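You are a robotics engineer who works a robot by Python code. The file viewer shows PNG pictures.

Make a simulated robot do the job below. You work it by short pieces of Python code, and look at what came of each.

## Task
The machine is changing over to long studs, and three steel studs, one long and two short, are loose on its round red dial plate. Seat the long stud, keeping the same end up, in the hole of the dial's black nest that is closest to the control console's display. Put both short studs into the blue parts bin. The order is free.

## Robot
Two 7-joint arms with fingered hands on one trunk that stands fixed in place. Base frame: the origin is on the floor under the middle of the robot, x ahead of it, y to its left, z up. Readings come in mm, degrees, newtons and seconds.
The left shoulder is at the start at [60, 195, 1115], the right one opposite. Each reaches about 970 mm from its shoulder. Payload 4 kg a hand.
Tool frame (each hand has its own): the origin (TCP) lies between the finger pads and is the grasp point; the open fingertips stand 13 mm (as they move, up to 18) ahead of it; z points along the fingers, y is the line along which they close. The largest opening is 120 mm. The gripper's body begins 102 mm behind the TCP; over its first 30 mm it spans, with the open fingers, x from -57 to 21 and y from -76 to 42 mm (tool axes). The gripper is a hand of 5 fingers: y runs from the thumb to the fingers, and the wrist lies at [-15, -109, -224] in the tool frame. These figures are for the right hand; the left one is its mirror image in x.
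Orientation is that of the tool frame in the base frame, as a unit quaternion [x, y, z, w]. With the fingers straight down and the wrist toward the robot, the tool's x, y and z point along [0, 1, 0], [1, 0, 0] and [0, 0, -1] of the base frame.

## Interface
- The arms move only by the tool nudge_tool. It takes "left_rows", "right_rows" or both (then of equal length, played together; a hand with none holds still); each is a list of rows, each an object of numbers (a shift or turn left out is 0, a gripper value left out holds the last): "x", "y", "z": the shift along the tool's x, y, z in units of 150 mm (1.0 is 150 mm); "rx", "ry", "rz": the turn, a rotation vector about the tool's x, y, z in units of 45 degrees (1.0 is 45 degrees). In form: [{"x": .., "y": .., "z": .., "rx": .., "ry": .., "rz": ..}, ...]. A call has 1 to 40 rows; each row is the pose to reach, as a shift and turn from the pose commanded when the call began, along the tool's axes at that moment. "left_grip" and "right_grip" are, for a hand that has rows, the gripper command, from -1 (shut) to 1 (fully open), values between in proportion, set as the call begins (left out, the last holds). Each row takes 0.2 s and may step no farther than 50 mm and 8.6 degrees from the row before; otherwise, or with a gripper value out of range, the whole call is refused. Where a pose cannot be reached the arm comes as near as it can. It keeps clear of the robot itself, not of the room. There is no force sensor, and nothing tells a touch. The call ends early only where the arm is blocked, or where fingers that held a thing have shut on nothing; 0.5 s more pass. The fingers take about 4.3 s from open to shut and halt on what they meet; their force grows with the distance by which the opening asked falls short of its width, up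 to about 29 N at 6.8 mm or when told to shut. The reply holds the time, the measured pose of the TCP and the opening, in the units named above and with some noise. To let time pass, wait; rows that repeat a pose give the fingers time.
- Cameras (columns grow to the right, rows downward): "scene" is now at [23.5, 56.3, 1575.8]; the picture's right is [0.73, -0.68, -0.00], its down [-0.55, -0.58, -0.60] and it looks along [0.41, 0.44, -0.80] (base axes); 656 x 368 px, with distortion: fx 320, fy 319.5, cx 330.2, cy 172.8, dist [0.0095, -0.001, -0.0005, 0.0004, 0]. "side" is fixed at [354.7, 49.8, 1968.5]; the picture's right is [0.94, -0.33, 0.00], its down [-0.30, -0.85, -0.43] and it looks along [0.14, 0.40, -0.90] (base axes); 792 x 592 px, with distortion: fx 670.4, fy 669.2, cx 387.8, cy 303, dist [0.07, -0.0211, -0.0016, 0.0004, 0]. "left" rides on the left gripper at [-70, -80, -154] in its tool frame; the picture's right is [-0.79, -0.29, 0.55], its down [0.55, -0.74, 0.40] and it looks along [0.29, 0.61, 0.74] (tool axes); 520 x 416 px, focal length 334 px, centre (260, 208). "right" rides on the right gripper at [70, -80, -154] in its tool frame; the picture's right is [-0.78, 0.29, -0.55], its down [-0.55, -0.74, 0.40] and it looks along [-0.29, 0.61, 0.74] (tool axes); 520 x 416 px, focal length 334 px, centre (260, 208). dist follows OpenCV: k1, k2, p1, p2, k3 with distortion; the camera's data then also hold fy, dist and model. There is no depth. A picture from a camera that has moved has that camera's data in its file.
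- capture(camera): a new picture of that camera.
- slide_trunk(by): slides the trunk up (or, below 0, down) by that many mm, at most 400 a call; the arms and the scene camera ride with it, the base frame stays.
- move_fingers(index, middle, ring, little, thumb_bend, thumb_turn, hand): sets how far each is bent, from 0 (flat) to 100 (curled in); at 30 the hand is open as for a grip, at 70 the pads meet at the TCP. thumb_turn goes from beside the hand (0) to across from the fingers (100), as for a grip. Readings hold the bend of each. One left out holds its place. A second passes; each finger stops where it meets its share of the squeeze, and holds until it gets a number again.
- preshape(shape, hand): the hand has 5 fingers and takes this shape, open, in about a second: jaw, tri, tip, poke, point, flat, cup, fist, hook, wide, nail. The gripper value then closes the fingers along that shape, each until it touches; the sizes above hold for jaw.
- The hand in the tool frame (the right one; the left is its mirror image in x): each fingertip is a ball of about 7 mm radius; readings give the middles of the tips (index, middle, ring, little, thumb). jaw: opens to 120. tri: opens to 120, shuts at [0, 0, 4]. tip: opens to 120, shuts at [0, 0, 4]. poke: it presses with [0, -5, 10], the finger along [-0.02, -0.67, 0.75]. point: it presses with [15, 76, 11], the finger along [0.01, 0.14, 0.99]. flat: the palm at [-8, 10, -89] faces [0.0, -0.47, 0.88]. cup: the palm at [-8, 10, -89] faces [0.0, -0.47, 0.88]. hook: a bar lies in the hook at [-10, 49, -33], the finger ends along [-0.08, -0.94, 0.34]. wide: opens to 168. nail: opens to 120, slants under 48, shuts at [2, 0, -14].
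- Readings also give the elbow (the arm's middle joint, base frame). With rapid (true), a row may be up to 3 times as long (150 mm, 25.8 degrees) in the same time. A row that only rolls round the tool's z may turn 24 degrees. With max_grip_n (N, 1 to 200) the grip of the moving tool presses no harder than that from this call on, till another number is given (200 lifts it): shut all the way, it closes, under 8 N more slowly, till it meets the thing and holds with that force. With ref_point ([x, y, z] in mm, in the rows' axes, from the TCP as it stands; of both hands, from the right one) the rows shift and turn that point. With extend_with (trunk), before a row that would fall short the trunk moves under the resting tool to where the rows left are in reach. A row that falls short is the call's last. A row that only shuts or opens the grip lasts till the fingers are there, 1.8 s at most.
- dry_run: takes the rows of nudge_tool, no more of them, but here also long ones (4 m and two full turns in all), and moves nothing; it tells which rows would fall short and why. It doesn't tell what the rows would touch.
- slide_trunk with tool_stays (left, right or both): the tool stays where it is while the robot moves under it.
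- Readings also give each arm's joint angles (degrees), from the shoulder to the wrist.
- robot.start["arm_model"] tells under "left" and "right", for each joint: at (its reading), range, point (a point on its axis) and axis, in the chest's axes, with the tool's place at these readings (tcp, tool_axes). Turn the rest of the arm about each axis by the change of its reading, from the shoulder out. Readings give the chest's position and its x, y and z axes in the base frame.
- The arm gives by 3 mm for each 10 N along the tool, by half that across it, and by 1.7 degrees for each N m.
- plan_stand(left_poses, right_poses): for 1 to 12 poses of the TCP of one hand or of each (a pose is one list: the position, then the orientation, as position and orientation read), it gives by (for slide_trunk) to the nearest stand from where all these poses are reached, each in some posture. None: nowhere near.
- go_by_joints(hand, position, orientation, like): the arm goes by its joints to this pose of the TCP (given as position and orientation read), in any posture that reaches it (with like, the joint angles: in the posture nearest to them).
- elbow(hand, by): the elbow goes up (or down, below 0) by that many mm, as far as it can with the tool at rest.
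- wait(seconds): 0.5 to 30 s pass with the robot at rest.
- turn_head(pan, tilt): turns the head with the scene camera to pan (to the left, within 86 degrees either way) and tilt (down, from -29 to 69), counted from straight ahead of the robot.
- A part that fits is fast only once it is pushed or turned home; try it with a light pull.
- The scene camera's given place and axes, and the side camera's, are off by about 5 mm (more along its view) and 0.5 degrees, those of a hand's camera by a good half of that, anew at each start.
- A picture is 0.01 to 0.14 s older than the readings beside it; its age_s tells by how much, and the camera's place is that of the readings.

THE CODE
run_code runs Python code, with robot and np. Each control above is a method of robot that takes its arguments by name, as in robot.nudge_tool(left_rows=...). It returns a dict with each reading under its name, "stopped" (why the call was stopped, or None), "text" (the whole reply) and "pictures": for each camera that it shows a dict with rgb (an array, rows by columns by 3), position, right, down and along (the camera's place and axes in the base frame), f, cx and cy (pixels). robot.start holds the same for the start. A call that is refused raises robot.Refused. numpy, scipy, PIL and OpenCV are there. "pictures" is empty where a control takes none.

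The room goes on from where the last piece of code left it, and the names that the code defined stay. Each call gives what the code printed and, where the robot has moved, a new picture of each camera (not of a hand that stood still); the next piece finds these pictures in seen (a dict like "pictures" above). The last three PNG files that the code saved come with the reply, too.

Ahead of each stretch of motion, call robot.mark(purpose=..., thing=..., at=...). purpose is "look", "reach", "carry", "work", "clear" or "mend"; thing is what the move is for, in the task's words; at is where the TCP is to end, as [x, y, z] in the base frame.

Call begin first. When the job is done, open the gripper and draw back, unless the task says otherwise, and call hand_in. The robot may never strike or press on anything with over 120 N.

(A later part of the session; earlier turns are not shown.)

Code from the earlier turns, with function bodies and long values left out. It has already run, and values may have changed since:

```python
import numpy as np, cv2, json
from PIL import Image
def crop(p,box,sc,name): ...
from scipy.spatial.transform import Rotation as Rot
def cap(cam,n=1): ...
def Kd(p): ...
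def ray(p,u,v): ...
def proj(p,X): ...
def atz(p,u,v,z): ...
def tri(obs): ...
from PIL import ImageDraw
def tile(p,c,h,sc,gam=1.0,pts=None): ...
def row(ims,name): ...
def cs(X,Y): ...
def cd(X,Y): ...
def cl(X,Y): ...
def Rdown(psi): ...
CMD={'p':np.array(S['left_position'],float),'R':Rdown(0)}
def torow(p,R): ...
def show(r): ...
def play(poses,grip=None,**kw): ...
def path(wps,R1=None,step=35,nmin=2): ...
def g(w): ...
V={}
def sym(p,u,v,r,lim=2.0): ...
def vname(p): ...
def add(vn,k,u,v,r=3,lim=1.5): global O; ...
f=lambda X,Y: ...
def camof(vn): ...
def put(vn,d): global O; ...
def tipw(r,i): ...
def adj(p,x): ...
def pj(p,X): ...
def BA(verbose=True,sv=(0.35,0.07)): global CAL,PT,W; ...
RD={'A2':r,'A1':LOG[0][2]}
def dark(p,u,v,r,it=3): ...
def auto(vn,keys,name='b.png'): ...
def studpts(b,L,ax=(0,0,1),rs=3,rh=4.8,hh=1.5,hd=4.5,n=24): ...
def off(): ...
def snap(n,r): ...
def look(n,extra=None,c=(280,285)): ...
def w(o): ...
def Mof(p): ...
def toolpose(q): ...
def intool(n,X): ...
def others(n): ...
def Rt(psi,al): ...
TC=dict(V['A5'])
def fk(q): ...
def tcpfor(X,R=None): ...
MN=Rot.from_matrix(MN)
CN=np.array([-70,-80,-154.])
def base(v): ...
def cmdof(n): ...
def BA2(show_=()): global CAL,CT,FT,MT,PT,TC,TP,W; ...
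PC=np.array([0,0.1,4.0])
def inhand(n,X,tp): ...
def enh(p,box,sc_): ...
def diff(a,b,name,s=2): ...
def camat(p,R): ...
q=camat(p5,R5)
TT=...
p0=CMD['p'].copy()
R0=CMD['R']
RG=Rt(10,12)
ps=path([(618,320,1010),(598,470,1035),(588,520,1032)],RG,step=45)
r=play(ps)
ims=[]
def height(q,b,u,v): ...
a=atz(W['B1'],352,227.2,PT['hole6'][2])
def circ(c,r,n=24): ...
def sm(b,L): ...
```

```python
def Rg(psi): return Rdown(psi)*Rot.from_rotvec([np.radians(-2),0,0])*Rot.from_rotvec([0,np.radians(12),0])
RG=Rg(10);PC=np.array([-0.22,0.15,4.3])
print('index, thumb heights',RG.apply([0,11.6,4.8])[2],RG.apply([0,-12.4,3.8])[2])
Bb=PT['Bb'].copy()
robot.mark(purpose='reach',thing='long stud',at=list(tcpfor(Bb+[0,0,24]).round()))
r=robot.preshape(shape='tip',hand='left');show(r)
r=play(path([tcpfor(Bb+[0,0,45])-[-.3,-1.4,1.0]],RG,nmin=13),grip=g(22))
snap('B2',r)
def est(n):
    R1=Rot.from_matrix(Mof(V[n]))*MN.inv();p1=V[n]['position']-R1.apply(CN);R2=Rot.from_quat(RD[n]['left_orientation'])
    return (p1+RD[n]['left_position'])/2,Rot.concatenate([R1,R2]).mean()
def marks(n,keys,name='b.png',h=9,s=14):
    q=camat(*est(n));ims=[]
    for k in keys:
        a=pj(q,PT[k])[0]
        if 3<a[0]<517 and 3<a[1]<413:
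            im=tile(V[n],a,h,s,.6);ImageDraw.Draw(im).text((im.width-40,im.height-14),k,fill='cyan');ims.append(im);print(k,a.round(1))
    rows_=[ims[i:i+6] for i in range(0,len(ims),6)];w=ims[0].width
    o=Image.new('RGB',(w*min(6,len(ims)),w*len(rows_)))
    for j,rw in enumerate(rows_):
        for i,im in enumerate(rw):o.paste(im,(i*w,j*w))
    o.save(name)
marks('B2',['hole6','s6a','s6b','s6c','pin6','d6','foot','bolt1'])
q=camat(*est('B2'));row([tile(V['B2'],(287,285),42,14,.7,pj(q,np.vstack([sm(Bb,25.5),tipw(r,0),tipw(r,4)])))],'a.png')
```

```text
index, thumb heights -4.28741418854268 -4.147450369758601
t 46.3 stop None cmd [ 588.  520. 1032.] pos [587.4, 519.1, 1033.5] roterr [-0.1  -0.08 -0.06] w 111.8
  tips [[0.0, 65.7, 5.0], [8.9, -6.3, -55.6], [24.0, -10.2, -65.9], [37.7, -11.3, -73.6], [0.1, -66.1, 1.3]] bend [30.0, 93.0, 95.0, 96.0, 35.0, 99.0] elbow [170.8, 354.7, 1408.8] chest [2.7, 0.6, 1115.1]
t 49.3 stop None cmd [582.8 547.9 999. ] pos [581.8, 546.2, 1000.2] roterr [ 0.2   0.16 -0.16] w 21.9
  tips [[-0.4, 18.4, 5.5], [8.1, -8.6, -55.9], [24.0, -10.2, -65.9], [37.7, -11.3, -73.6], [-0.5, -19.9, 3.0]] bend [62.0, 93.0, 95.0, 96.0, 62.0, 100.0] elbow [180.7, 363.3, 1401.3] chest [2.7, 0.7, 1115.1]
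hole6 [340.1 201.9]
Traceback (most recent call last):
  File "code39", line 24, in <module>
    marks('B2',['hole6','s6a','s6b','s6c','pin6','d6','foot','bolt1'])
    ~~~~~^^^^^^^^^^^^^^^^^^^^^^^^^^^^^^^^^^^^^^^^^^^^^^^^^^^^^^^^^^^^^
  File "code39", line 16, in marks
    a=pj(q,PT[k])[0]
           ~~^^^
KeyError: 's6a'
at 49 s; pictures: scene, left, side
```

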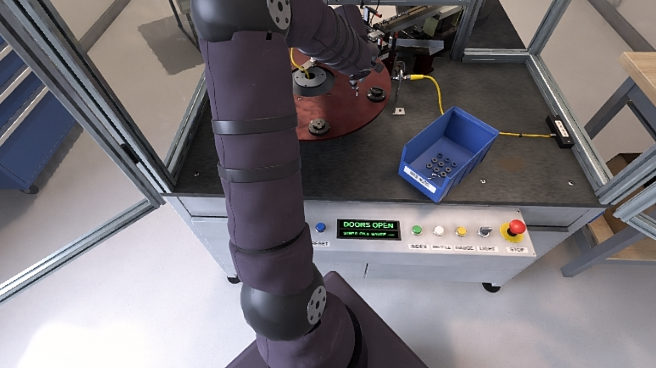

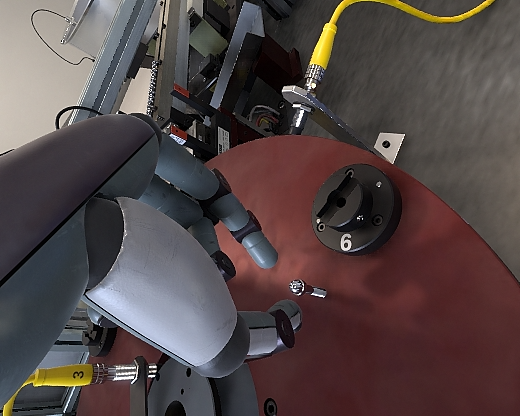

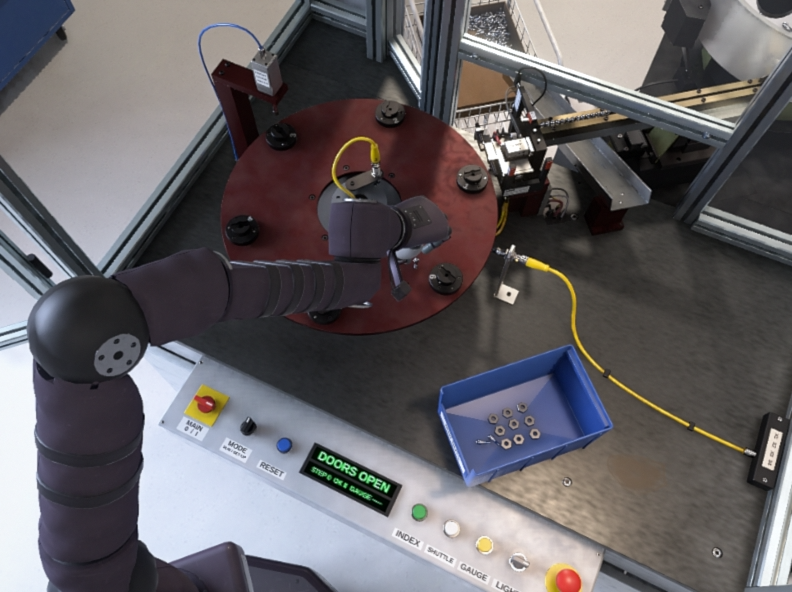

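```python
marks('B2',['hole6','s6b','s6c','pin6','d6','foot','bolt1','h1','h5'])
q=camat(*est('B2'));row([tile(V['B2'],(290,285),45,13,.7,pj(q,np.vstack([sm(Bb,25.5),tipw(r,0),tipw(r,4)])))],'a.png')
def sides(n):
    a,b=others(n);p,R=TP[n] if n in TP else est(n);tp=p+R.apply([RD[n]['left_fingertips'][0],RD[n]['left_fingertips'][4],PC])
    row([tile(V['sd'+n],pj(a,tp)[2],22,16,.7,pj(a,tp)),tile(V['sc'+n],pj(b,tp)[2],22,16,.7,pj(b,tp))],'c.png')
sides('B2')
```

```text
hole6 [340.1 201.9]
s6b [377.  219.8]
s6c [320.6 226.7]
pin6 [377.9 183.5]
d6 [345.1 244. ]
foot [385.6 143.4]
bolt1 [269.5 408.8]
h1 [188.2 371.8]
h5 [182.  390.6]
at 49 s; pictures: b.png, a.png, c.png
```

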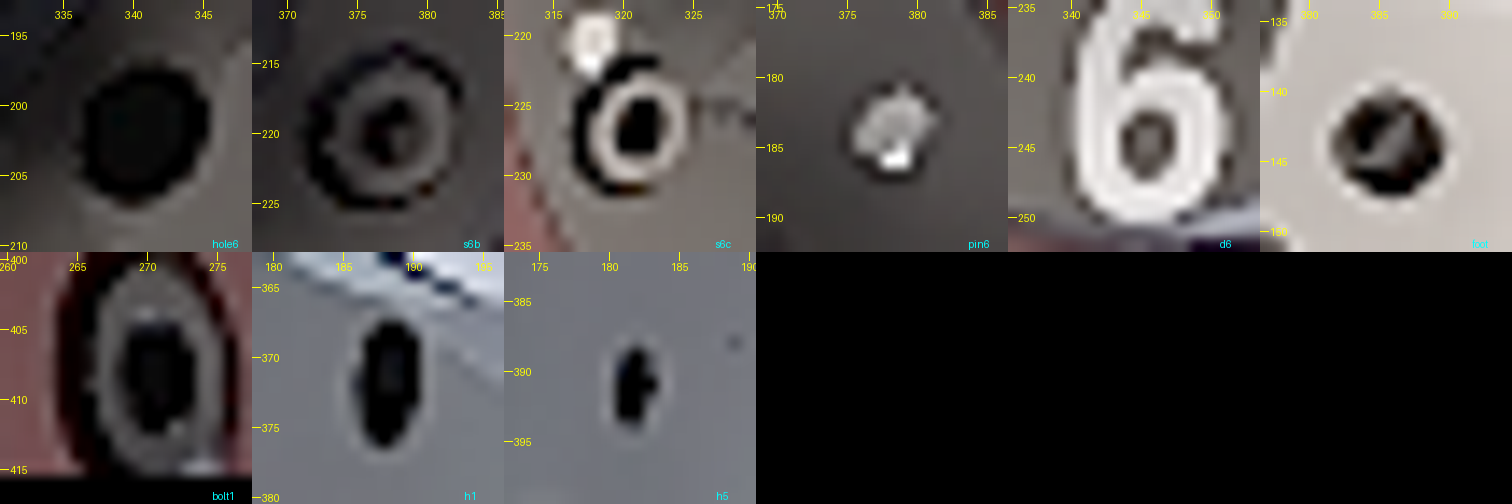

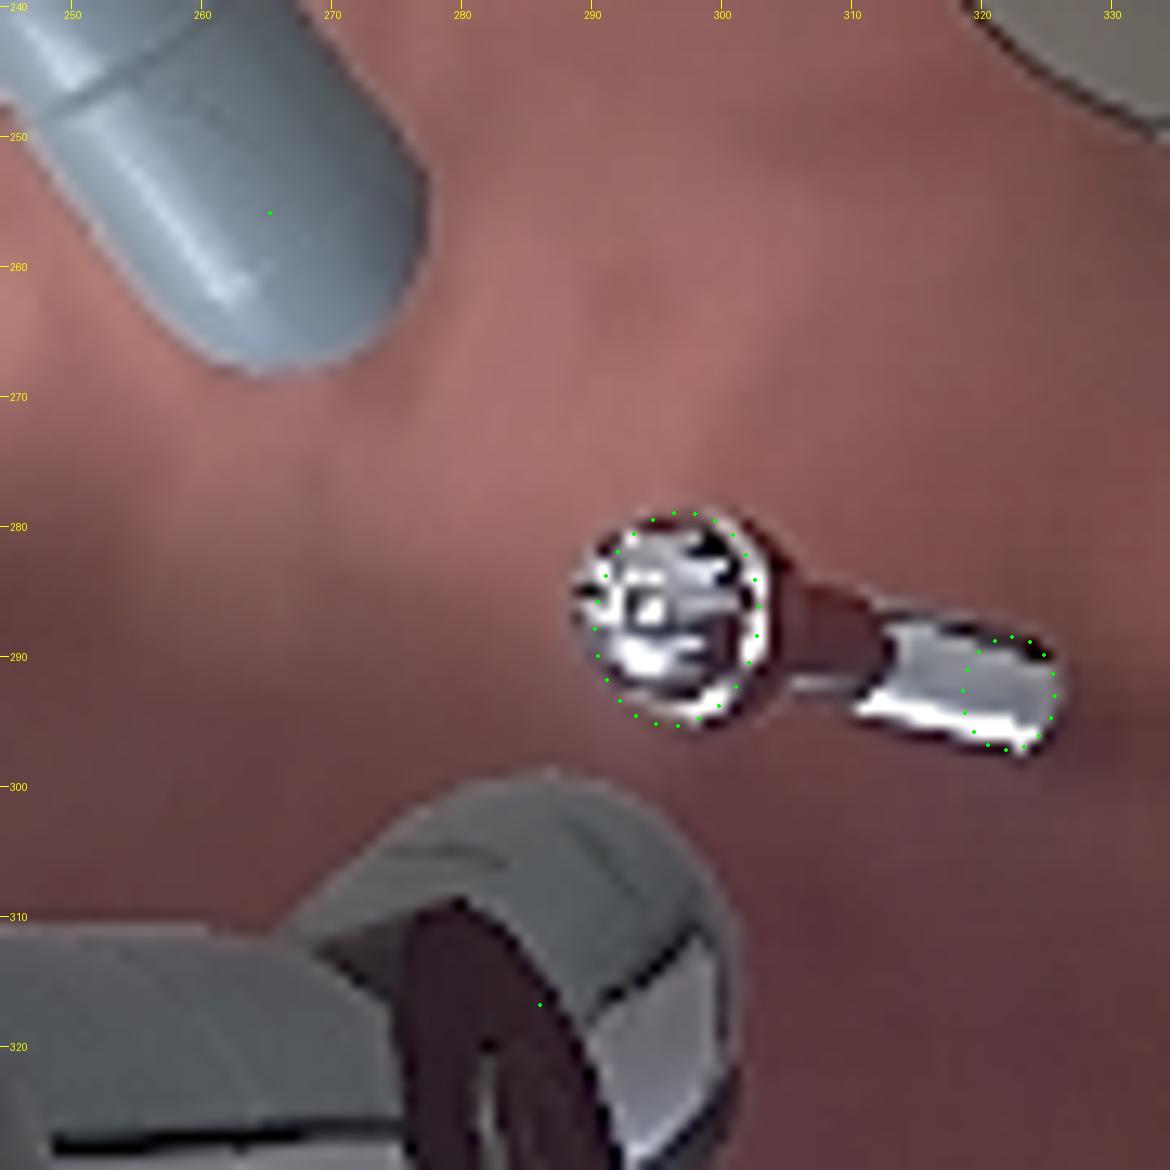

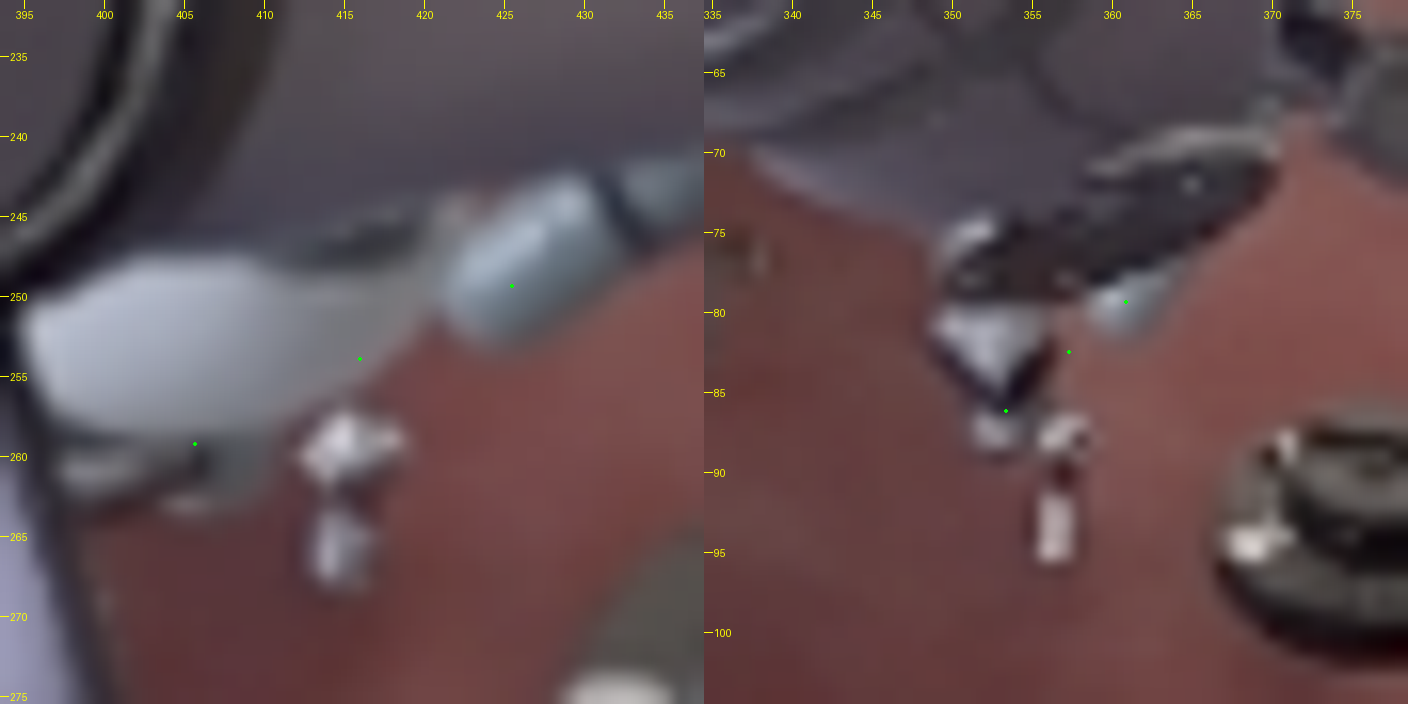

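```python
put('B2',dict(hole6=(340.6,202.2),s6b=(377.4,219.9),s6c=(321.2,226.5),pin6=(378.2,183.8),d6=(345.3,244.7),foot=(385.7,143.8),bolt1=(270.6,408.4),h1=(188.2,371.8),h5=(181.8,391),Bb=(322.7,292.9),Bh=(296,286.7)))
TT+=[('B2',0,265.6,256.3,.7),('B2',4,286.2,314.5,1.2),('sdB2',0,425.3,249.3,.4),('sdB2',4,405.8,259,.5),('scB2',0,360.7,79.3,.4)]
BA2(['Bh','Bb','hole5'])
Bb=PT['Bb'].copy()
def pinch(n): return TP[n][0]+TP[n][1].apply(PC)
print('pinch-stud',pinch('B2')-Bb)
r=play(path([CMD['p']+Bb+[0,0,24.2]-pinch('B2')],step=10),grip=g(15))
snap('B3',r)
marks('B3',['hole6','s6b','s6c','pin6','d6','foot','bolt1','h1','h5'])
q=camat(*est('B3'));row([tile(V['B3'],(280,283),38,15,.7,pj(q,np.vstack([sm(Bb,25.5),tipw(r,0),tipw(r,4)])))],'a.png');sides('B3')
```

```text
sc [ 0.63  0.42  2.75 -0.75 -0.32  0.21] +- [2.74 2.55 1.92 0.15 0.16 0.1 ]
sd [ 1.3  -2.03  3.31 -0.22  0.02 -0.15] +- [2.95 2.45 1.17 0.12 0.15 0.07]
L [-0.26  1.43  3.02  0.02  0.37  0.15] +- [0.34 0.31 0.62 0.07 0.08 0.06]
  A1 [-0.45  0.45 -0.34  0.03  0.01  0.  ] rms 0.25 vs cmd (array([ 0.4, -0.8,  1.5]), array([-0.01, -0.12,  0.22])) [('Bh', array([-0.1,  0.9]))]
  A2 [-0.18  0.08 -0.01  0.05  0.05 -0.05] rms 0.16 vs cmd (array([ 0. , -1.5,  1.7]), array([ 0.06, -0.09,  0.13])) []
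  A3 [-0.09 -0.13  0.1  -0.03  0.   -0.01] rms 0.13 vs cmd (array([-0.8, -1.1,  1.5]), array([-0.07,  0.01,  0.09])) []
  A4 [-0.24  0.24  0.25  0.07 -0.   -0.01] rms 0.19 vs cmd (array([-0.6, -1.4,  0.9]), array([0.  , 0.03, 0.12])) []
  A5 [ 0.46  0.08  0.31 -0.02  0.01  0.03] rms 0.25 vs cmd (array([-1. , -0.9,  0.8]), array([-0.08, -0.02,  0.14])) []
  A6 [ 0.19  0.01  0.1   0.   -0.   -0.01] rms 0.13 vs cmd (array([-0.9, -1.7,  1.5]), array([-0.19,  0.17,  0.02])) []
  B1 [-0.11 -0.32 -0.14 -0.02  0.01  0.  ] rms 0.2 vs cmd (array([-0.2, -1.6,  1. ]), array([-0.27, -0.06, -0.06])) []
  B2 [ 0.02  0.13  0.24 -0.04  0.   -0.01] rms 0.17 vs cmd (array([-0.4, -0.8,  0.8]), array([ 0.09,  0.08, -0.12])) []
  C1 [-0.2  -0.18 -0.17  0.01  0.    0.01] rms 0.17 vs cmd (array([-0.1, -0.3,  0.3]), array([ 0.18,  0.15, -0.12])) []
  C2 [ 0.19  0.27 -0.01 -0.02 -0.   -0.  ] rms 0.13 vs cmd (array([ 0. , -0.9,  0.8]), array([ 0.22,  0.13, -0.09])) []
  C3 [ 0.16 -0.14 -0.16  0.   -0.01  0.01] rms 0.04 vs cmd (array([-0.4, -1.7,  0.5]), array([ 0.2 ,  0.14, -0.01])) []
  C4 [ 0.13  0.12  0.09 -0.02 -0.04  0.01] rms 0.12 vs cmd (array([-0.1, -0.8,  0.6]), array([ 0.17,  0.14, -0.11])) []
  C5 [-0.12 -0.45  0.07 -0.01 -0.01 -0.06] rms 0.13 vs cmd (array([-0.9, -1.6,  0.8]), array([-0.11,  0.08,  0.  ])) []
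  L0 [ 0.21 -0.17 -0.34 -0.02  0.    0.05] rms 0.17 vs cmd None []
Bh [582.55 546.94 977.53] [0.4 0.5 0.7]
Bb [582.57 547.08 950.83] [0.4 0.5 0.6]
hole5 [412.07 522.71 969.88] [0.4 0.4 0.8]
pinch-stud [-2.08846153e-02  7.00470377e-01  4.46695041e+01]
t 50.5 stop None cmd [582.8 547.2 978.5] pos [582.8, 545.2, 980.1] roterr [-0.05  0.22 -0.15] w 17.0
  tips [[-0.6, 10.8, 3.1], [7.0, -8.4, -60.1], [23.6, -10.5, -70.2], [36.4, -11.0, -76.9], [-1.1, -10.9, 2.9]] bend [69.0, 95.0, 98.0, 98.0, 65.0, 100.0] elbow [197.8, 351.6, 1399.2] chest [2.7, 0.7, 1115.1]
hole6 [319.9 193.9]
s6b [357.8 212.3]
s6c [300.7 220.5]
pin6 [359.3 173.9]
d6 [324.8 238.7]
foot [376.2 137.5]
h1 [165.3 373.9]
h5 [158.4 394. ]
at 51 s; pictures: scene, left, side, b.png, a.png, c.png
```

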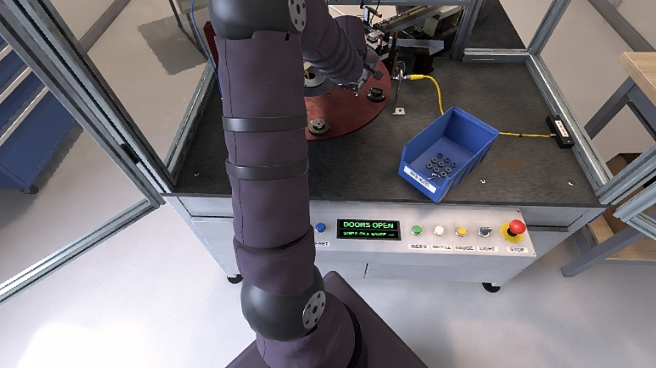

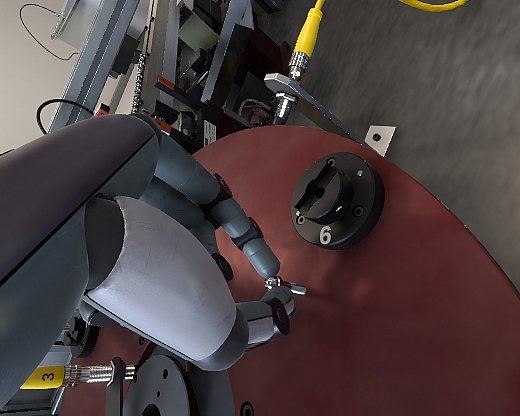

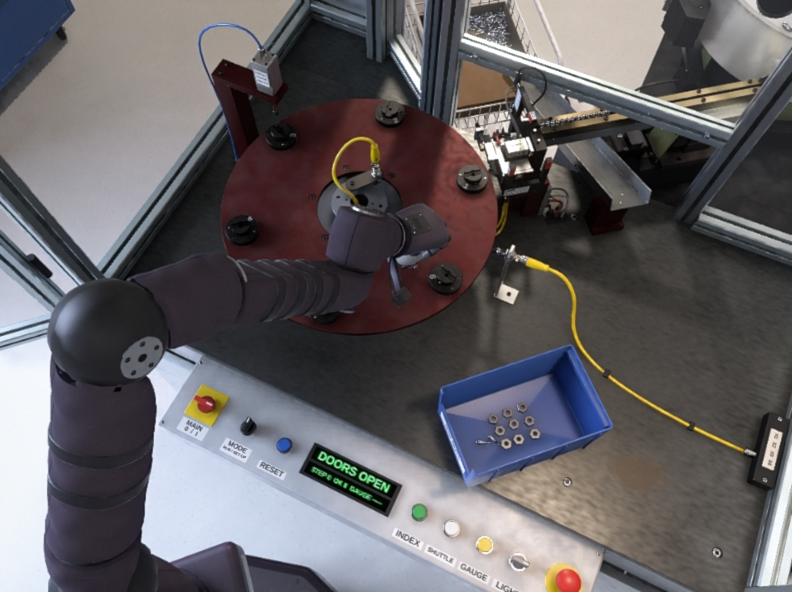

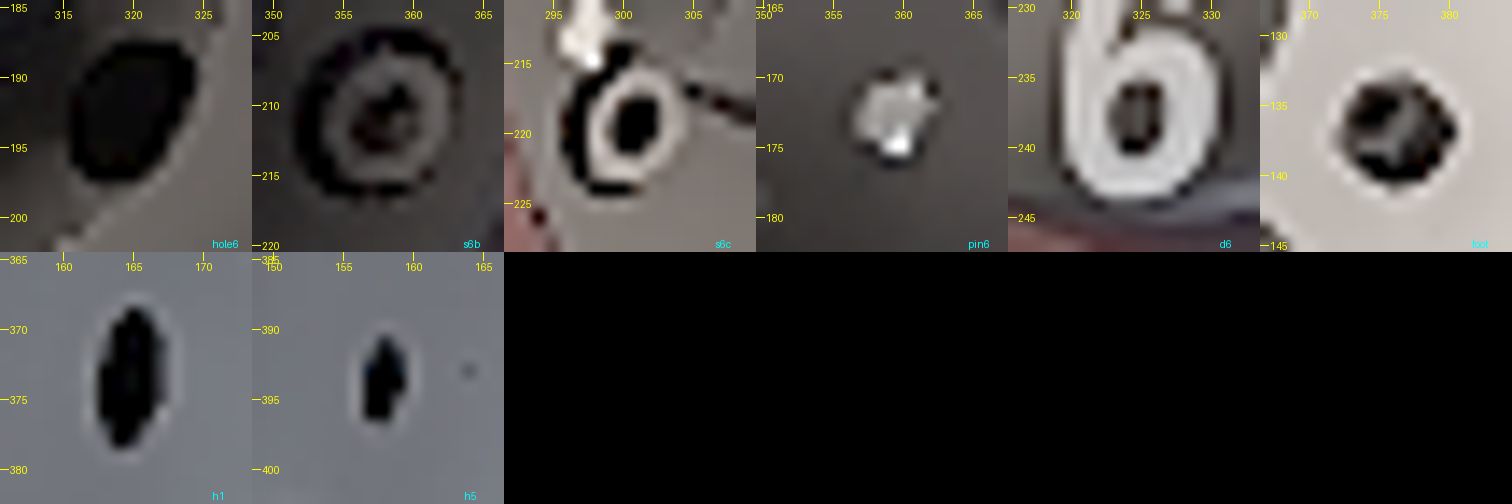

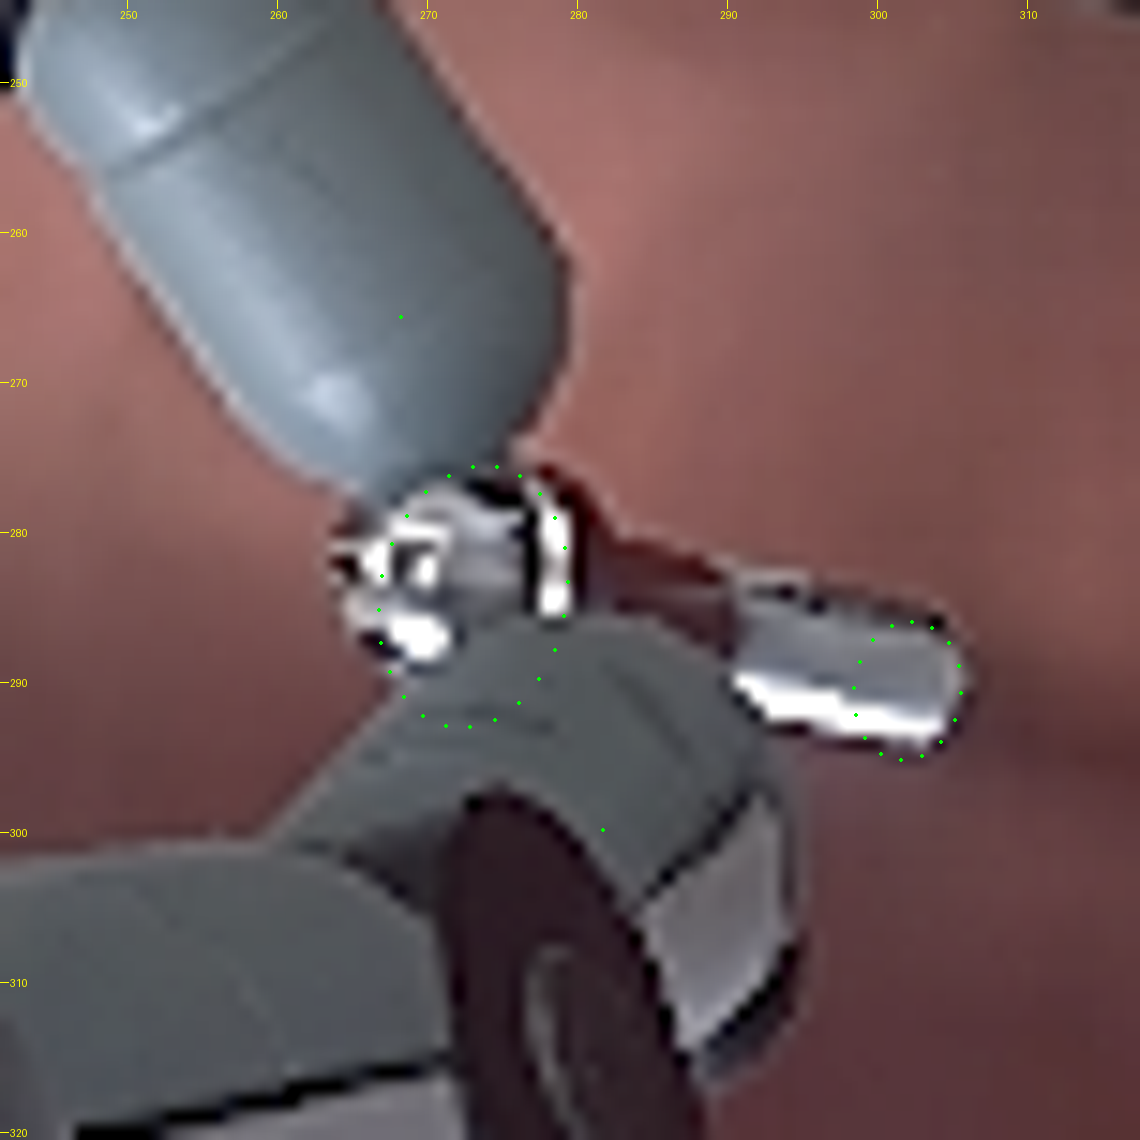

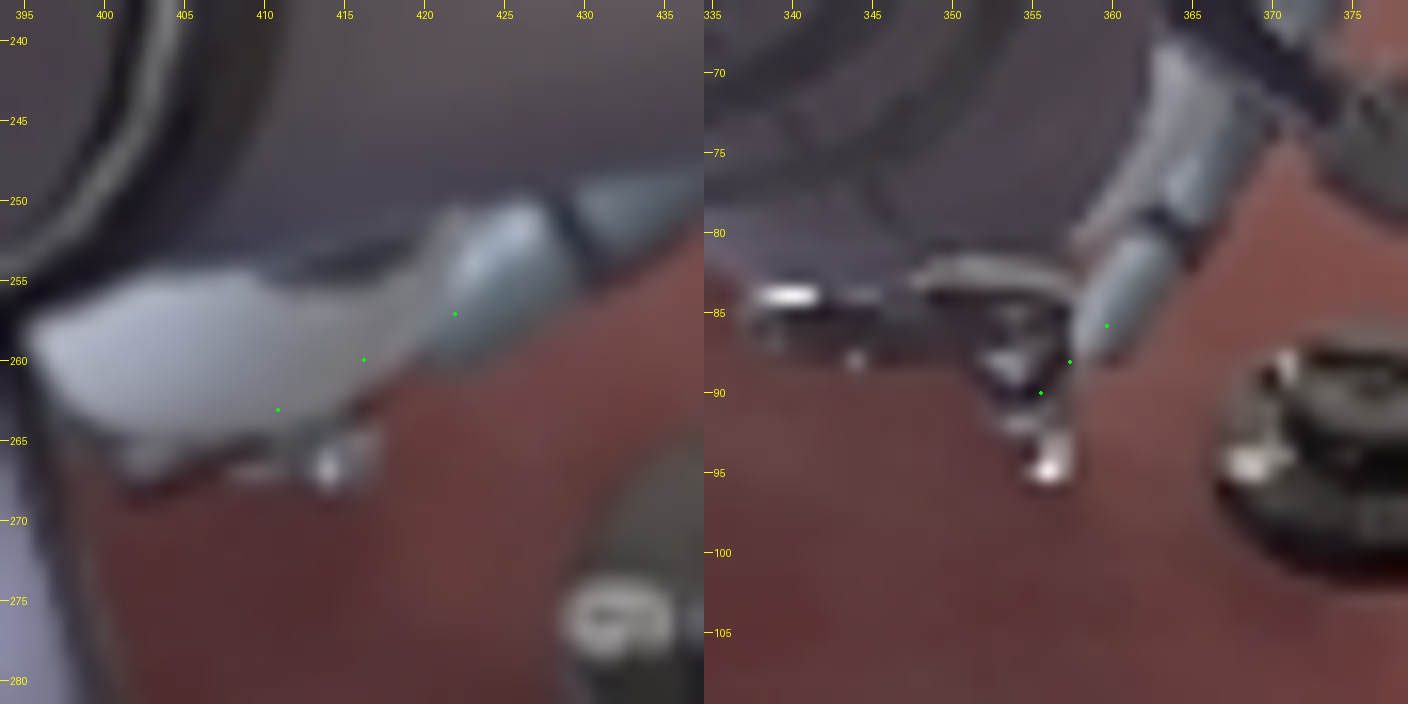

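```python
print(r['text'])
put('B3',dict(hole6=(319.8,192.5),s6b=(357.9,211.2),s6c=(300.9,219.4),pin6=(359.4,172.8),d6=(324.6,237.8),foot=(376.3,137),h1=(164.8,373.5),h5=(157.8,393.7)))
BA2(['Bh','Bb','hole5'])
Bb=PT['Bb'].copy();p3,R3=TP['B3'];L=Rdown(10).inv()
for i in (0,4):print('tip-stud',L.apply(p3+R3.apply(r['left_fingertips'][i])-Bb))
p=cap('left',16);print('change since',np.abs(p['rgb'][260:320,250:315].astype(float)-V['B3']['rgb'][260:320,250:315]).max())
row([tile(p,(282,285),28,20,.7,pj(W['B3'],np.vstack([sm(Bb,25.5),circ(Bb+[0,0,22.3],4.7),Bb+[0,0,30.5]])))],'a.png')
```

```text
time: 50.5
left_position: [582.8, 545.2, 980.1]
left_orientation: [0.639, 0.762, 0.079, -0.07]
left_grip_width: 17.0
left_shape: tip
left_bend: [69.0, 95.0, 98.0, 98.0, 65.0, 100.0]
left_fingertips: [[-0.6, 10.8, 3.1], [7.0, -8.4, -60.1], [23.6, -10.5, -70.2], [36.4, -11.0, -76.9], [-1.1, -10.9, 2.9]]
left_joint angles: [17.2, 18.4, -16.3, 111.0, -84.8, 3.5, 51.9]
left_elbow: [197.8, 351.6, 1399.2]
right_position: [577.2, -194.6, 1095.5]
right_orientation: [0.707, 0.708, -0.001, 0.0]
right_grip_width: 119.6
right_shape: jaw
right_bend: [30.0, 30.0, 30.0, 30.0, 30.0, 97.0]
right_fingertips: [[6.5, 67.3, 4.4], [-10.7, 67.7, 5.2], [-28.0, 68.6, 0.1], [-43.5, 68.8, -17.8], [0.1, -66.8, 2.1]]
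right_joint angles: [-17.2, 6.3, -4.6, 122.1, -56.2, 28.2, 51.4]
right_elbow: [131.6, -295.8, 1447.9]
left joints allow a turn about the tool's z of: [0.0, 0.0]
trunk travel left (down, up): [-537.0, 53.0]
chest position: [2.7, 0.7, 1115.1]
chest axes: [[1.0, 0.0, -0.0016], [0.0, 1.0, -0.0006], [0.0016, 0.0006, 1.0]]
head pan, tilt: [46.9, 52.9]
sc [ 0.49  0.41  2.66 -0.75 -0.3   0.21] +- [2.73 2.54 1.91 0.15 0.16 0.1 ]
sd [ 1.32 -2.13  3.2  -0.23  0.02 -0.14] +- [2.94 2.44 1.16 0.12 0.14 0.07]
L [-0.29  1.52  2.98  0.05  0.39  0.15] +- [0.34 0.31 0.62 0.06 0.08 0.06]
  A1 [-0.44  0.44 -0.33  0.03  0.01  0.  ] rms 0.25 vs cmd (array([ 0.4, -0.8,  1.5]), array([-0.01, -0.12,  0.22])) [('Bh', array([-0. ,  0.9]))]
  A2 [-0.16  0.06  0.    0.05  0.05 -0.05] rms 0.16 vs cmd (array([ 0. , -1.5,  1.7]), array([ 0.06, -0.09,  0.13])) []
  A3 [-0.06 -0.16  0.12 -0.03  0.   -0.01] rms 0.13 vs cmd (array([-0.7, -1.1,  1.5]), array([-0.07,  0.01,  0.09])) []
  A4 [-0.21  0.21  0.27  0.07 -0.01 -0.01] rms 0.2 vs cmd (array([-0.5, -1.5,  0.9]), array([0.01, 0.02, 0.12])) []
  A5 [ 0.46  0.05  0.34 -0.02  0.01  0.03] rms 0.25 vs cmd (array([-1. , -0.9,  0.8]), array([-0.08, -0.01,  0.14])) []
  A6 [ 0.23 -0.01  0.12  0.   -0.01 -0.01] rms 0.13 vs cmd (array([-0.8, -1.7,  1.6]), array([-0.19,  0.17,  0.02])) []
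  B1 [-0.05 -0.36 -0.12 -0.02  0.01  0.  ] rms 0.21 vs cmd (array([-0.1, -1.6,  1. ]), array([-0.27, -0.06, -0.06])) []
  B2 [ 0.03  0.01  0.4  -0.03  0.01  0.  ] rms 0.17 vs cmd (array([-0.4, -1. ,  0.9]), array([ 0.1 ,  0.09, -0.1 ])) []
  B3 [-0.25  0.33 -0.4  -0.02 -0.02 -0.  ] rms 0.07 vs cmd (array([-0. , -1.2,  1.5]), array([-0.01,  0.15, -0.14])) []
  C1 [-0.18 -0.18 -0.15  0.01 -0.    0.01] rms 0.17 vs cmd (array([-0.1, -0.3,  0.3]), array([ 0.18,  0.14, -0.12])) []
  C2 [ 0.21  0.27  0.02 -0.02 -0.   -0.  ] rms 0.12 vs cmd (array([ 0. , -0.9,  0.9]), array([ 0.22,  0.13, -0.09])) []
  C3 [ 0.17 -0.13 -0.14  0.   -0.01  0.01] rms 0.04 vs cmd (array([-0.4, -1.6,  0.6]), array([ 0.2 ,  0.14, -0.01])) []
  C4 [ 0.14  0.12  0.1  -0.02 -0.04  0.01] rms 0.12 vs cmd (array([-0.1, -0.8,  0.6]), array([ 0.17,  0.13, -0.11])) []
  C5 [-0.08 -0.52  0.07 -0.01 -0.01 -0.06] rms 0.14 vs cmd (array([-0.9, -1.7,  0.8]), array([-0.11,  0.08, -0.  ])) []
  L0 [ 0.19 -0.16 -0.3  -0.01  0.01  0.05] rms 0.17 vs cmd None []
Bh [582.57 546.84 977.61] [0.4 0.5 0.7]
Bb [582.59 546.97 950.93] [0.4 0.5 0.6]
hole5 [412.07 522.65 969.91] [0.4 0.4 0.8]
tip-stud [ -1.02466854  10.94401283 -26.27556507]
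tip-stud [ -1.50379977 -10.74881801 -25.66603775]
change since 2.0
at 51 s; pictures: a.png
```

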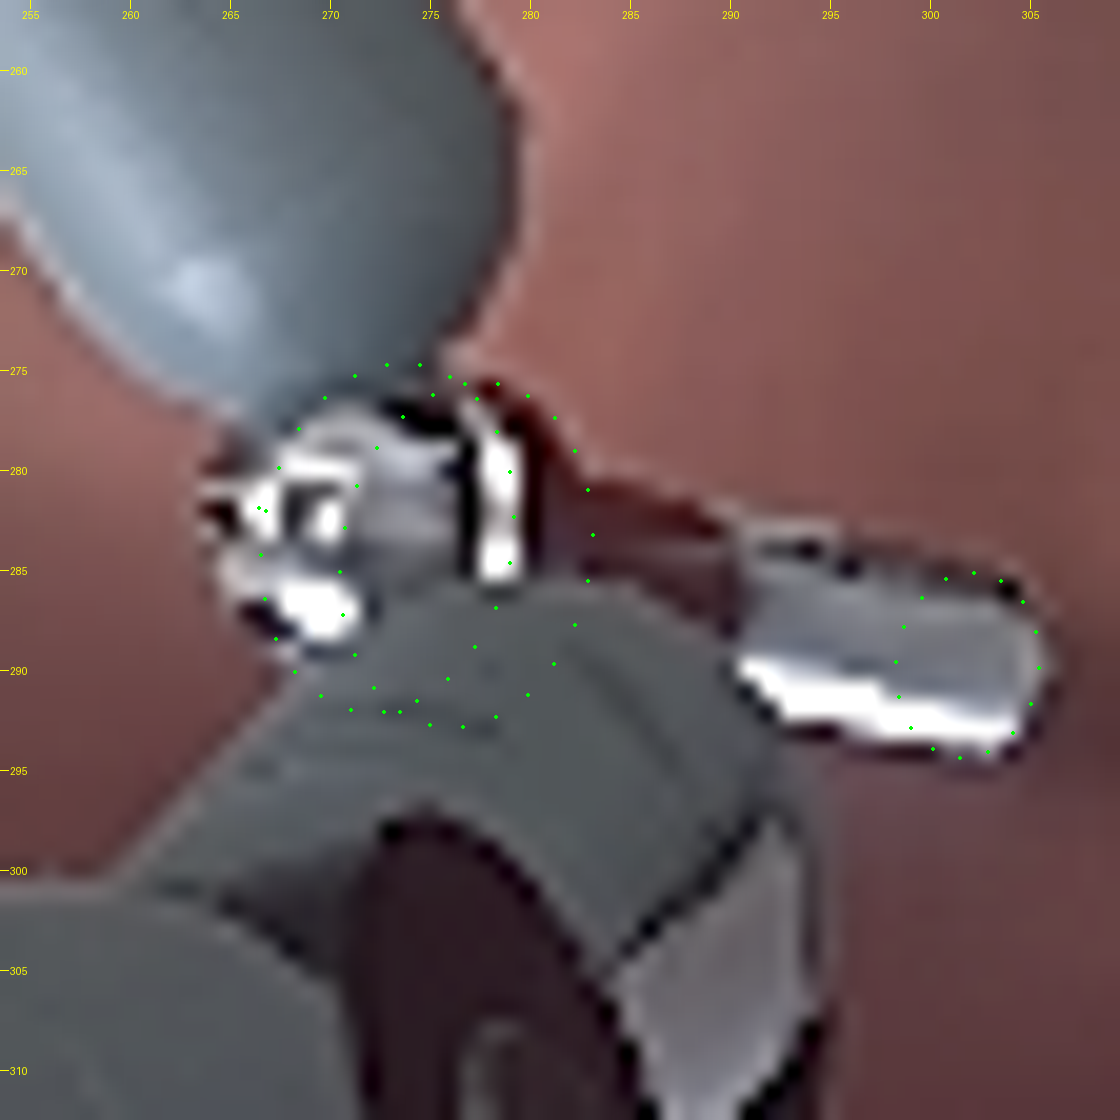

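```python
r=play([(CMD['p'].copy(),CMD['R'])],grip=-1,max_grip_n=5)
snap('B4',r)
ov=pj(W['B3'],sm(Bb,25.5))
row([tile(V[n],(282,285),28,14,.7,ov) for n in ['B3','B4']],'a.png')
```

```text
t 51.6 stop None cmd [582.8 547.2 978.5] pos [582.8, 545.4, 980.3] roterr [ 0.04  0.15 -0.16] w 10.9
  tips [[0.6, 10.5, 3.8], [8.3, -6.1, -68.2], [23.5, -6.7, -76.1], [37.9, -8.2, -81.7], [-0.9, -10.0, 2.2]] bend [68.0, 99.0, 100.0, 100.0, 67.0, 100.0] elbow [197.8, 351.6, 1399.2] chest [2.7, 0.7, 1115.1]
at 52 s; pictures: scene, left, side, a.png
```

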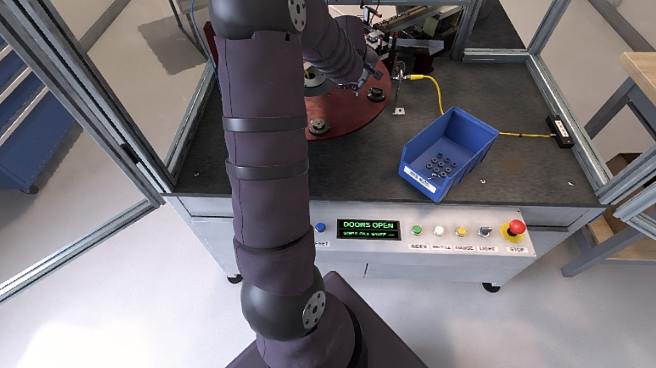

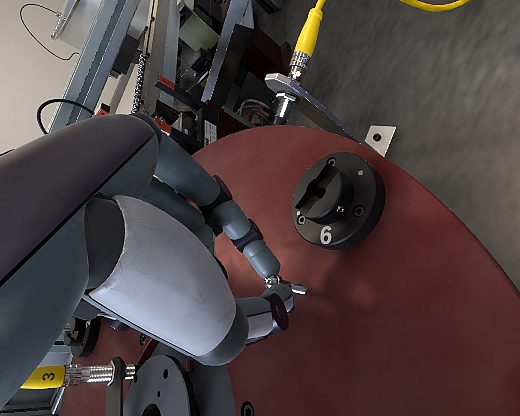

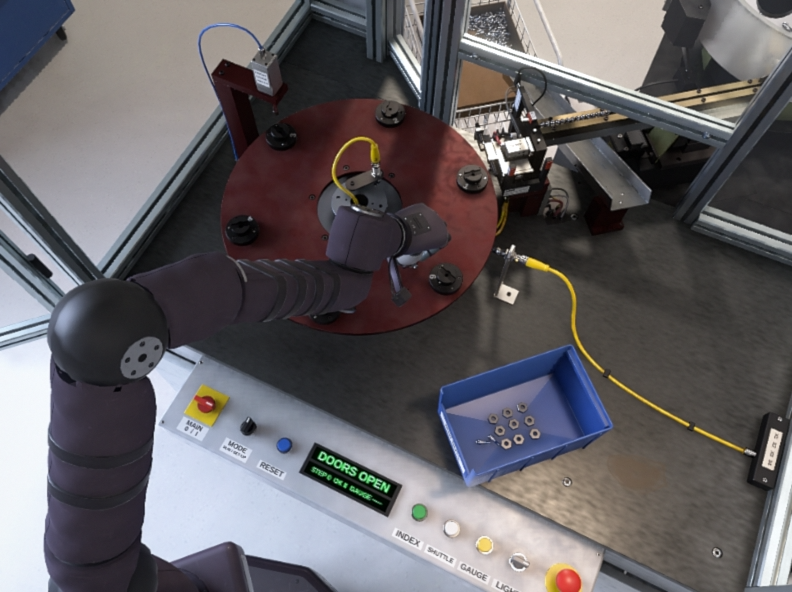

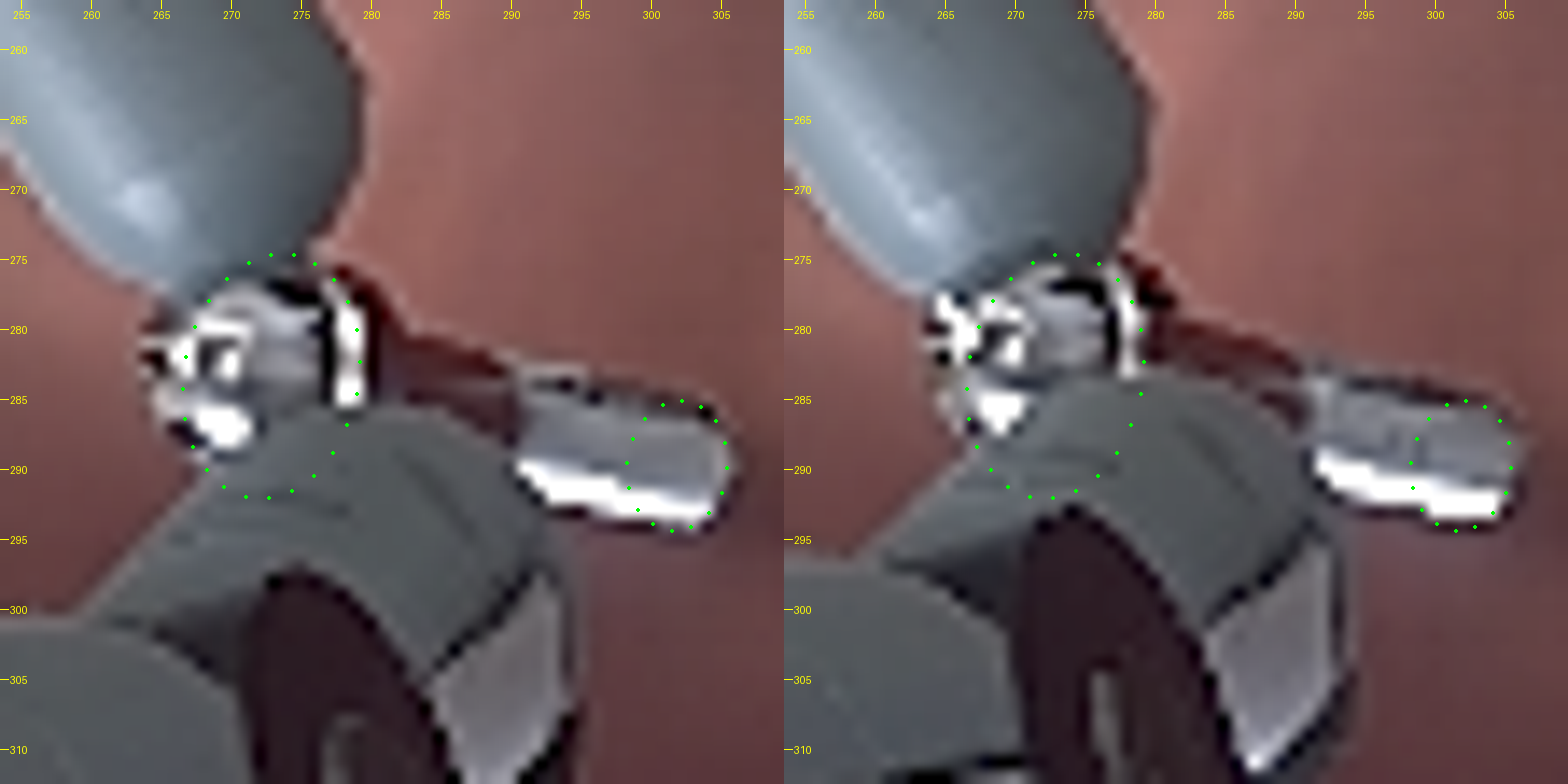

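```python
robot.mark(purpose='carry',thing='long stud',at=[412,522,987])
p0=CMD['p'].copy()
r=play([(p0+[0,0,z],RG) for z in (3,10,18,26,34,38)])
snap('B5',r);print(r['left_joint angles'])
row([tile(V[n],(282,285),28,14,.7,ov) for n in ['B4','B5']],'a.png');sides('B5')
for psi in (-15,-5,10):
    print(psi,robot.dry_run(left_rows=[torow([412,522,1015],Rg(psi)),torow([412,522,985],Rg(psi))])['text'])
```

```text
t 53.3 stop None cmd [ 582.8  547.2 1016.5] pos [582.0, 546.4, 1018.3] roterr [ 0.06 -0.02 -0.09] w 10.2
  tips [[-1.1, 9.8, 3.9], [8.3, -6.1, -68.2], [23.4, -7.2, -76.5], [37.9, -8.2, -81.7], [0.3, -10.8, 2.9]] bend [68.0, 100.0, 100.0, 100.0, 67.0, 100.0] elbow [173.3, 361.6, 1406.7] chest [2.7, 0.7, 1115.1]
[27.0, 14.8, 0.4, 108.4, -62.9, 12.9, 29.2]
-15 every row is in reach
left fingertips at the last pose, as now bent (base frame): [[421.0, 518.0, 982.0], [401.0, 517.0, 1054.0], [403.0, 531.0, 1066.0], [405.0, 543.0, 1074.0], [401.0, 524.0, 983.0]]
-5 every row is in reach
left fingertips at the last pose, as now bent (base frame): [[421.0, 520.0, 982.0], [402.0, 515.0, 1054.0], [402.0, 529.0, 1066.0], [402.0, 542.0, 1074.0], [401.0, 522.0, 983.0]]
10 every row is in reach
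left fingertips at the last pose, as now bent (base frame): [[421.0, 523.0, 982.0], [404.0, 513.0, 1054.0], [400.0, 527.0, 1066.0], [396.0, 539.0, 1074.0], [401.0, 520.0, 983.0]]
at 53 s; pictures: scene, left, side, a.png, c.png
```

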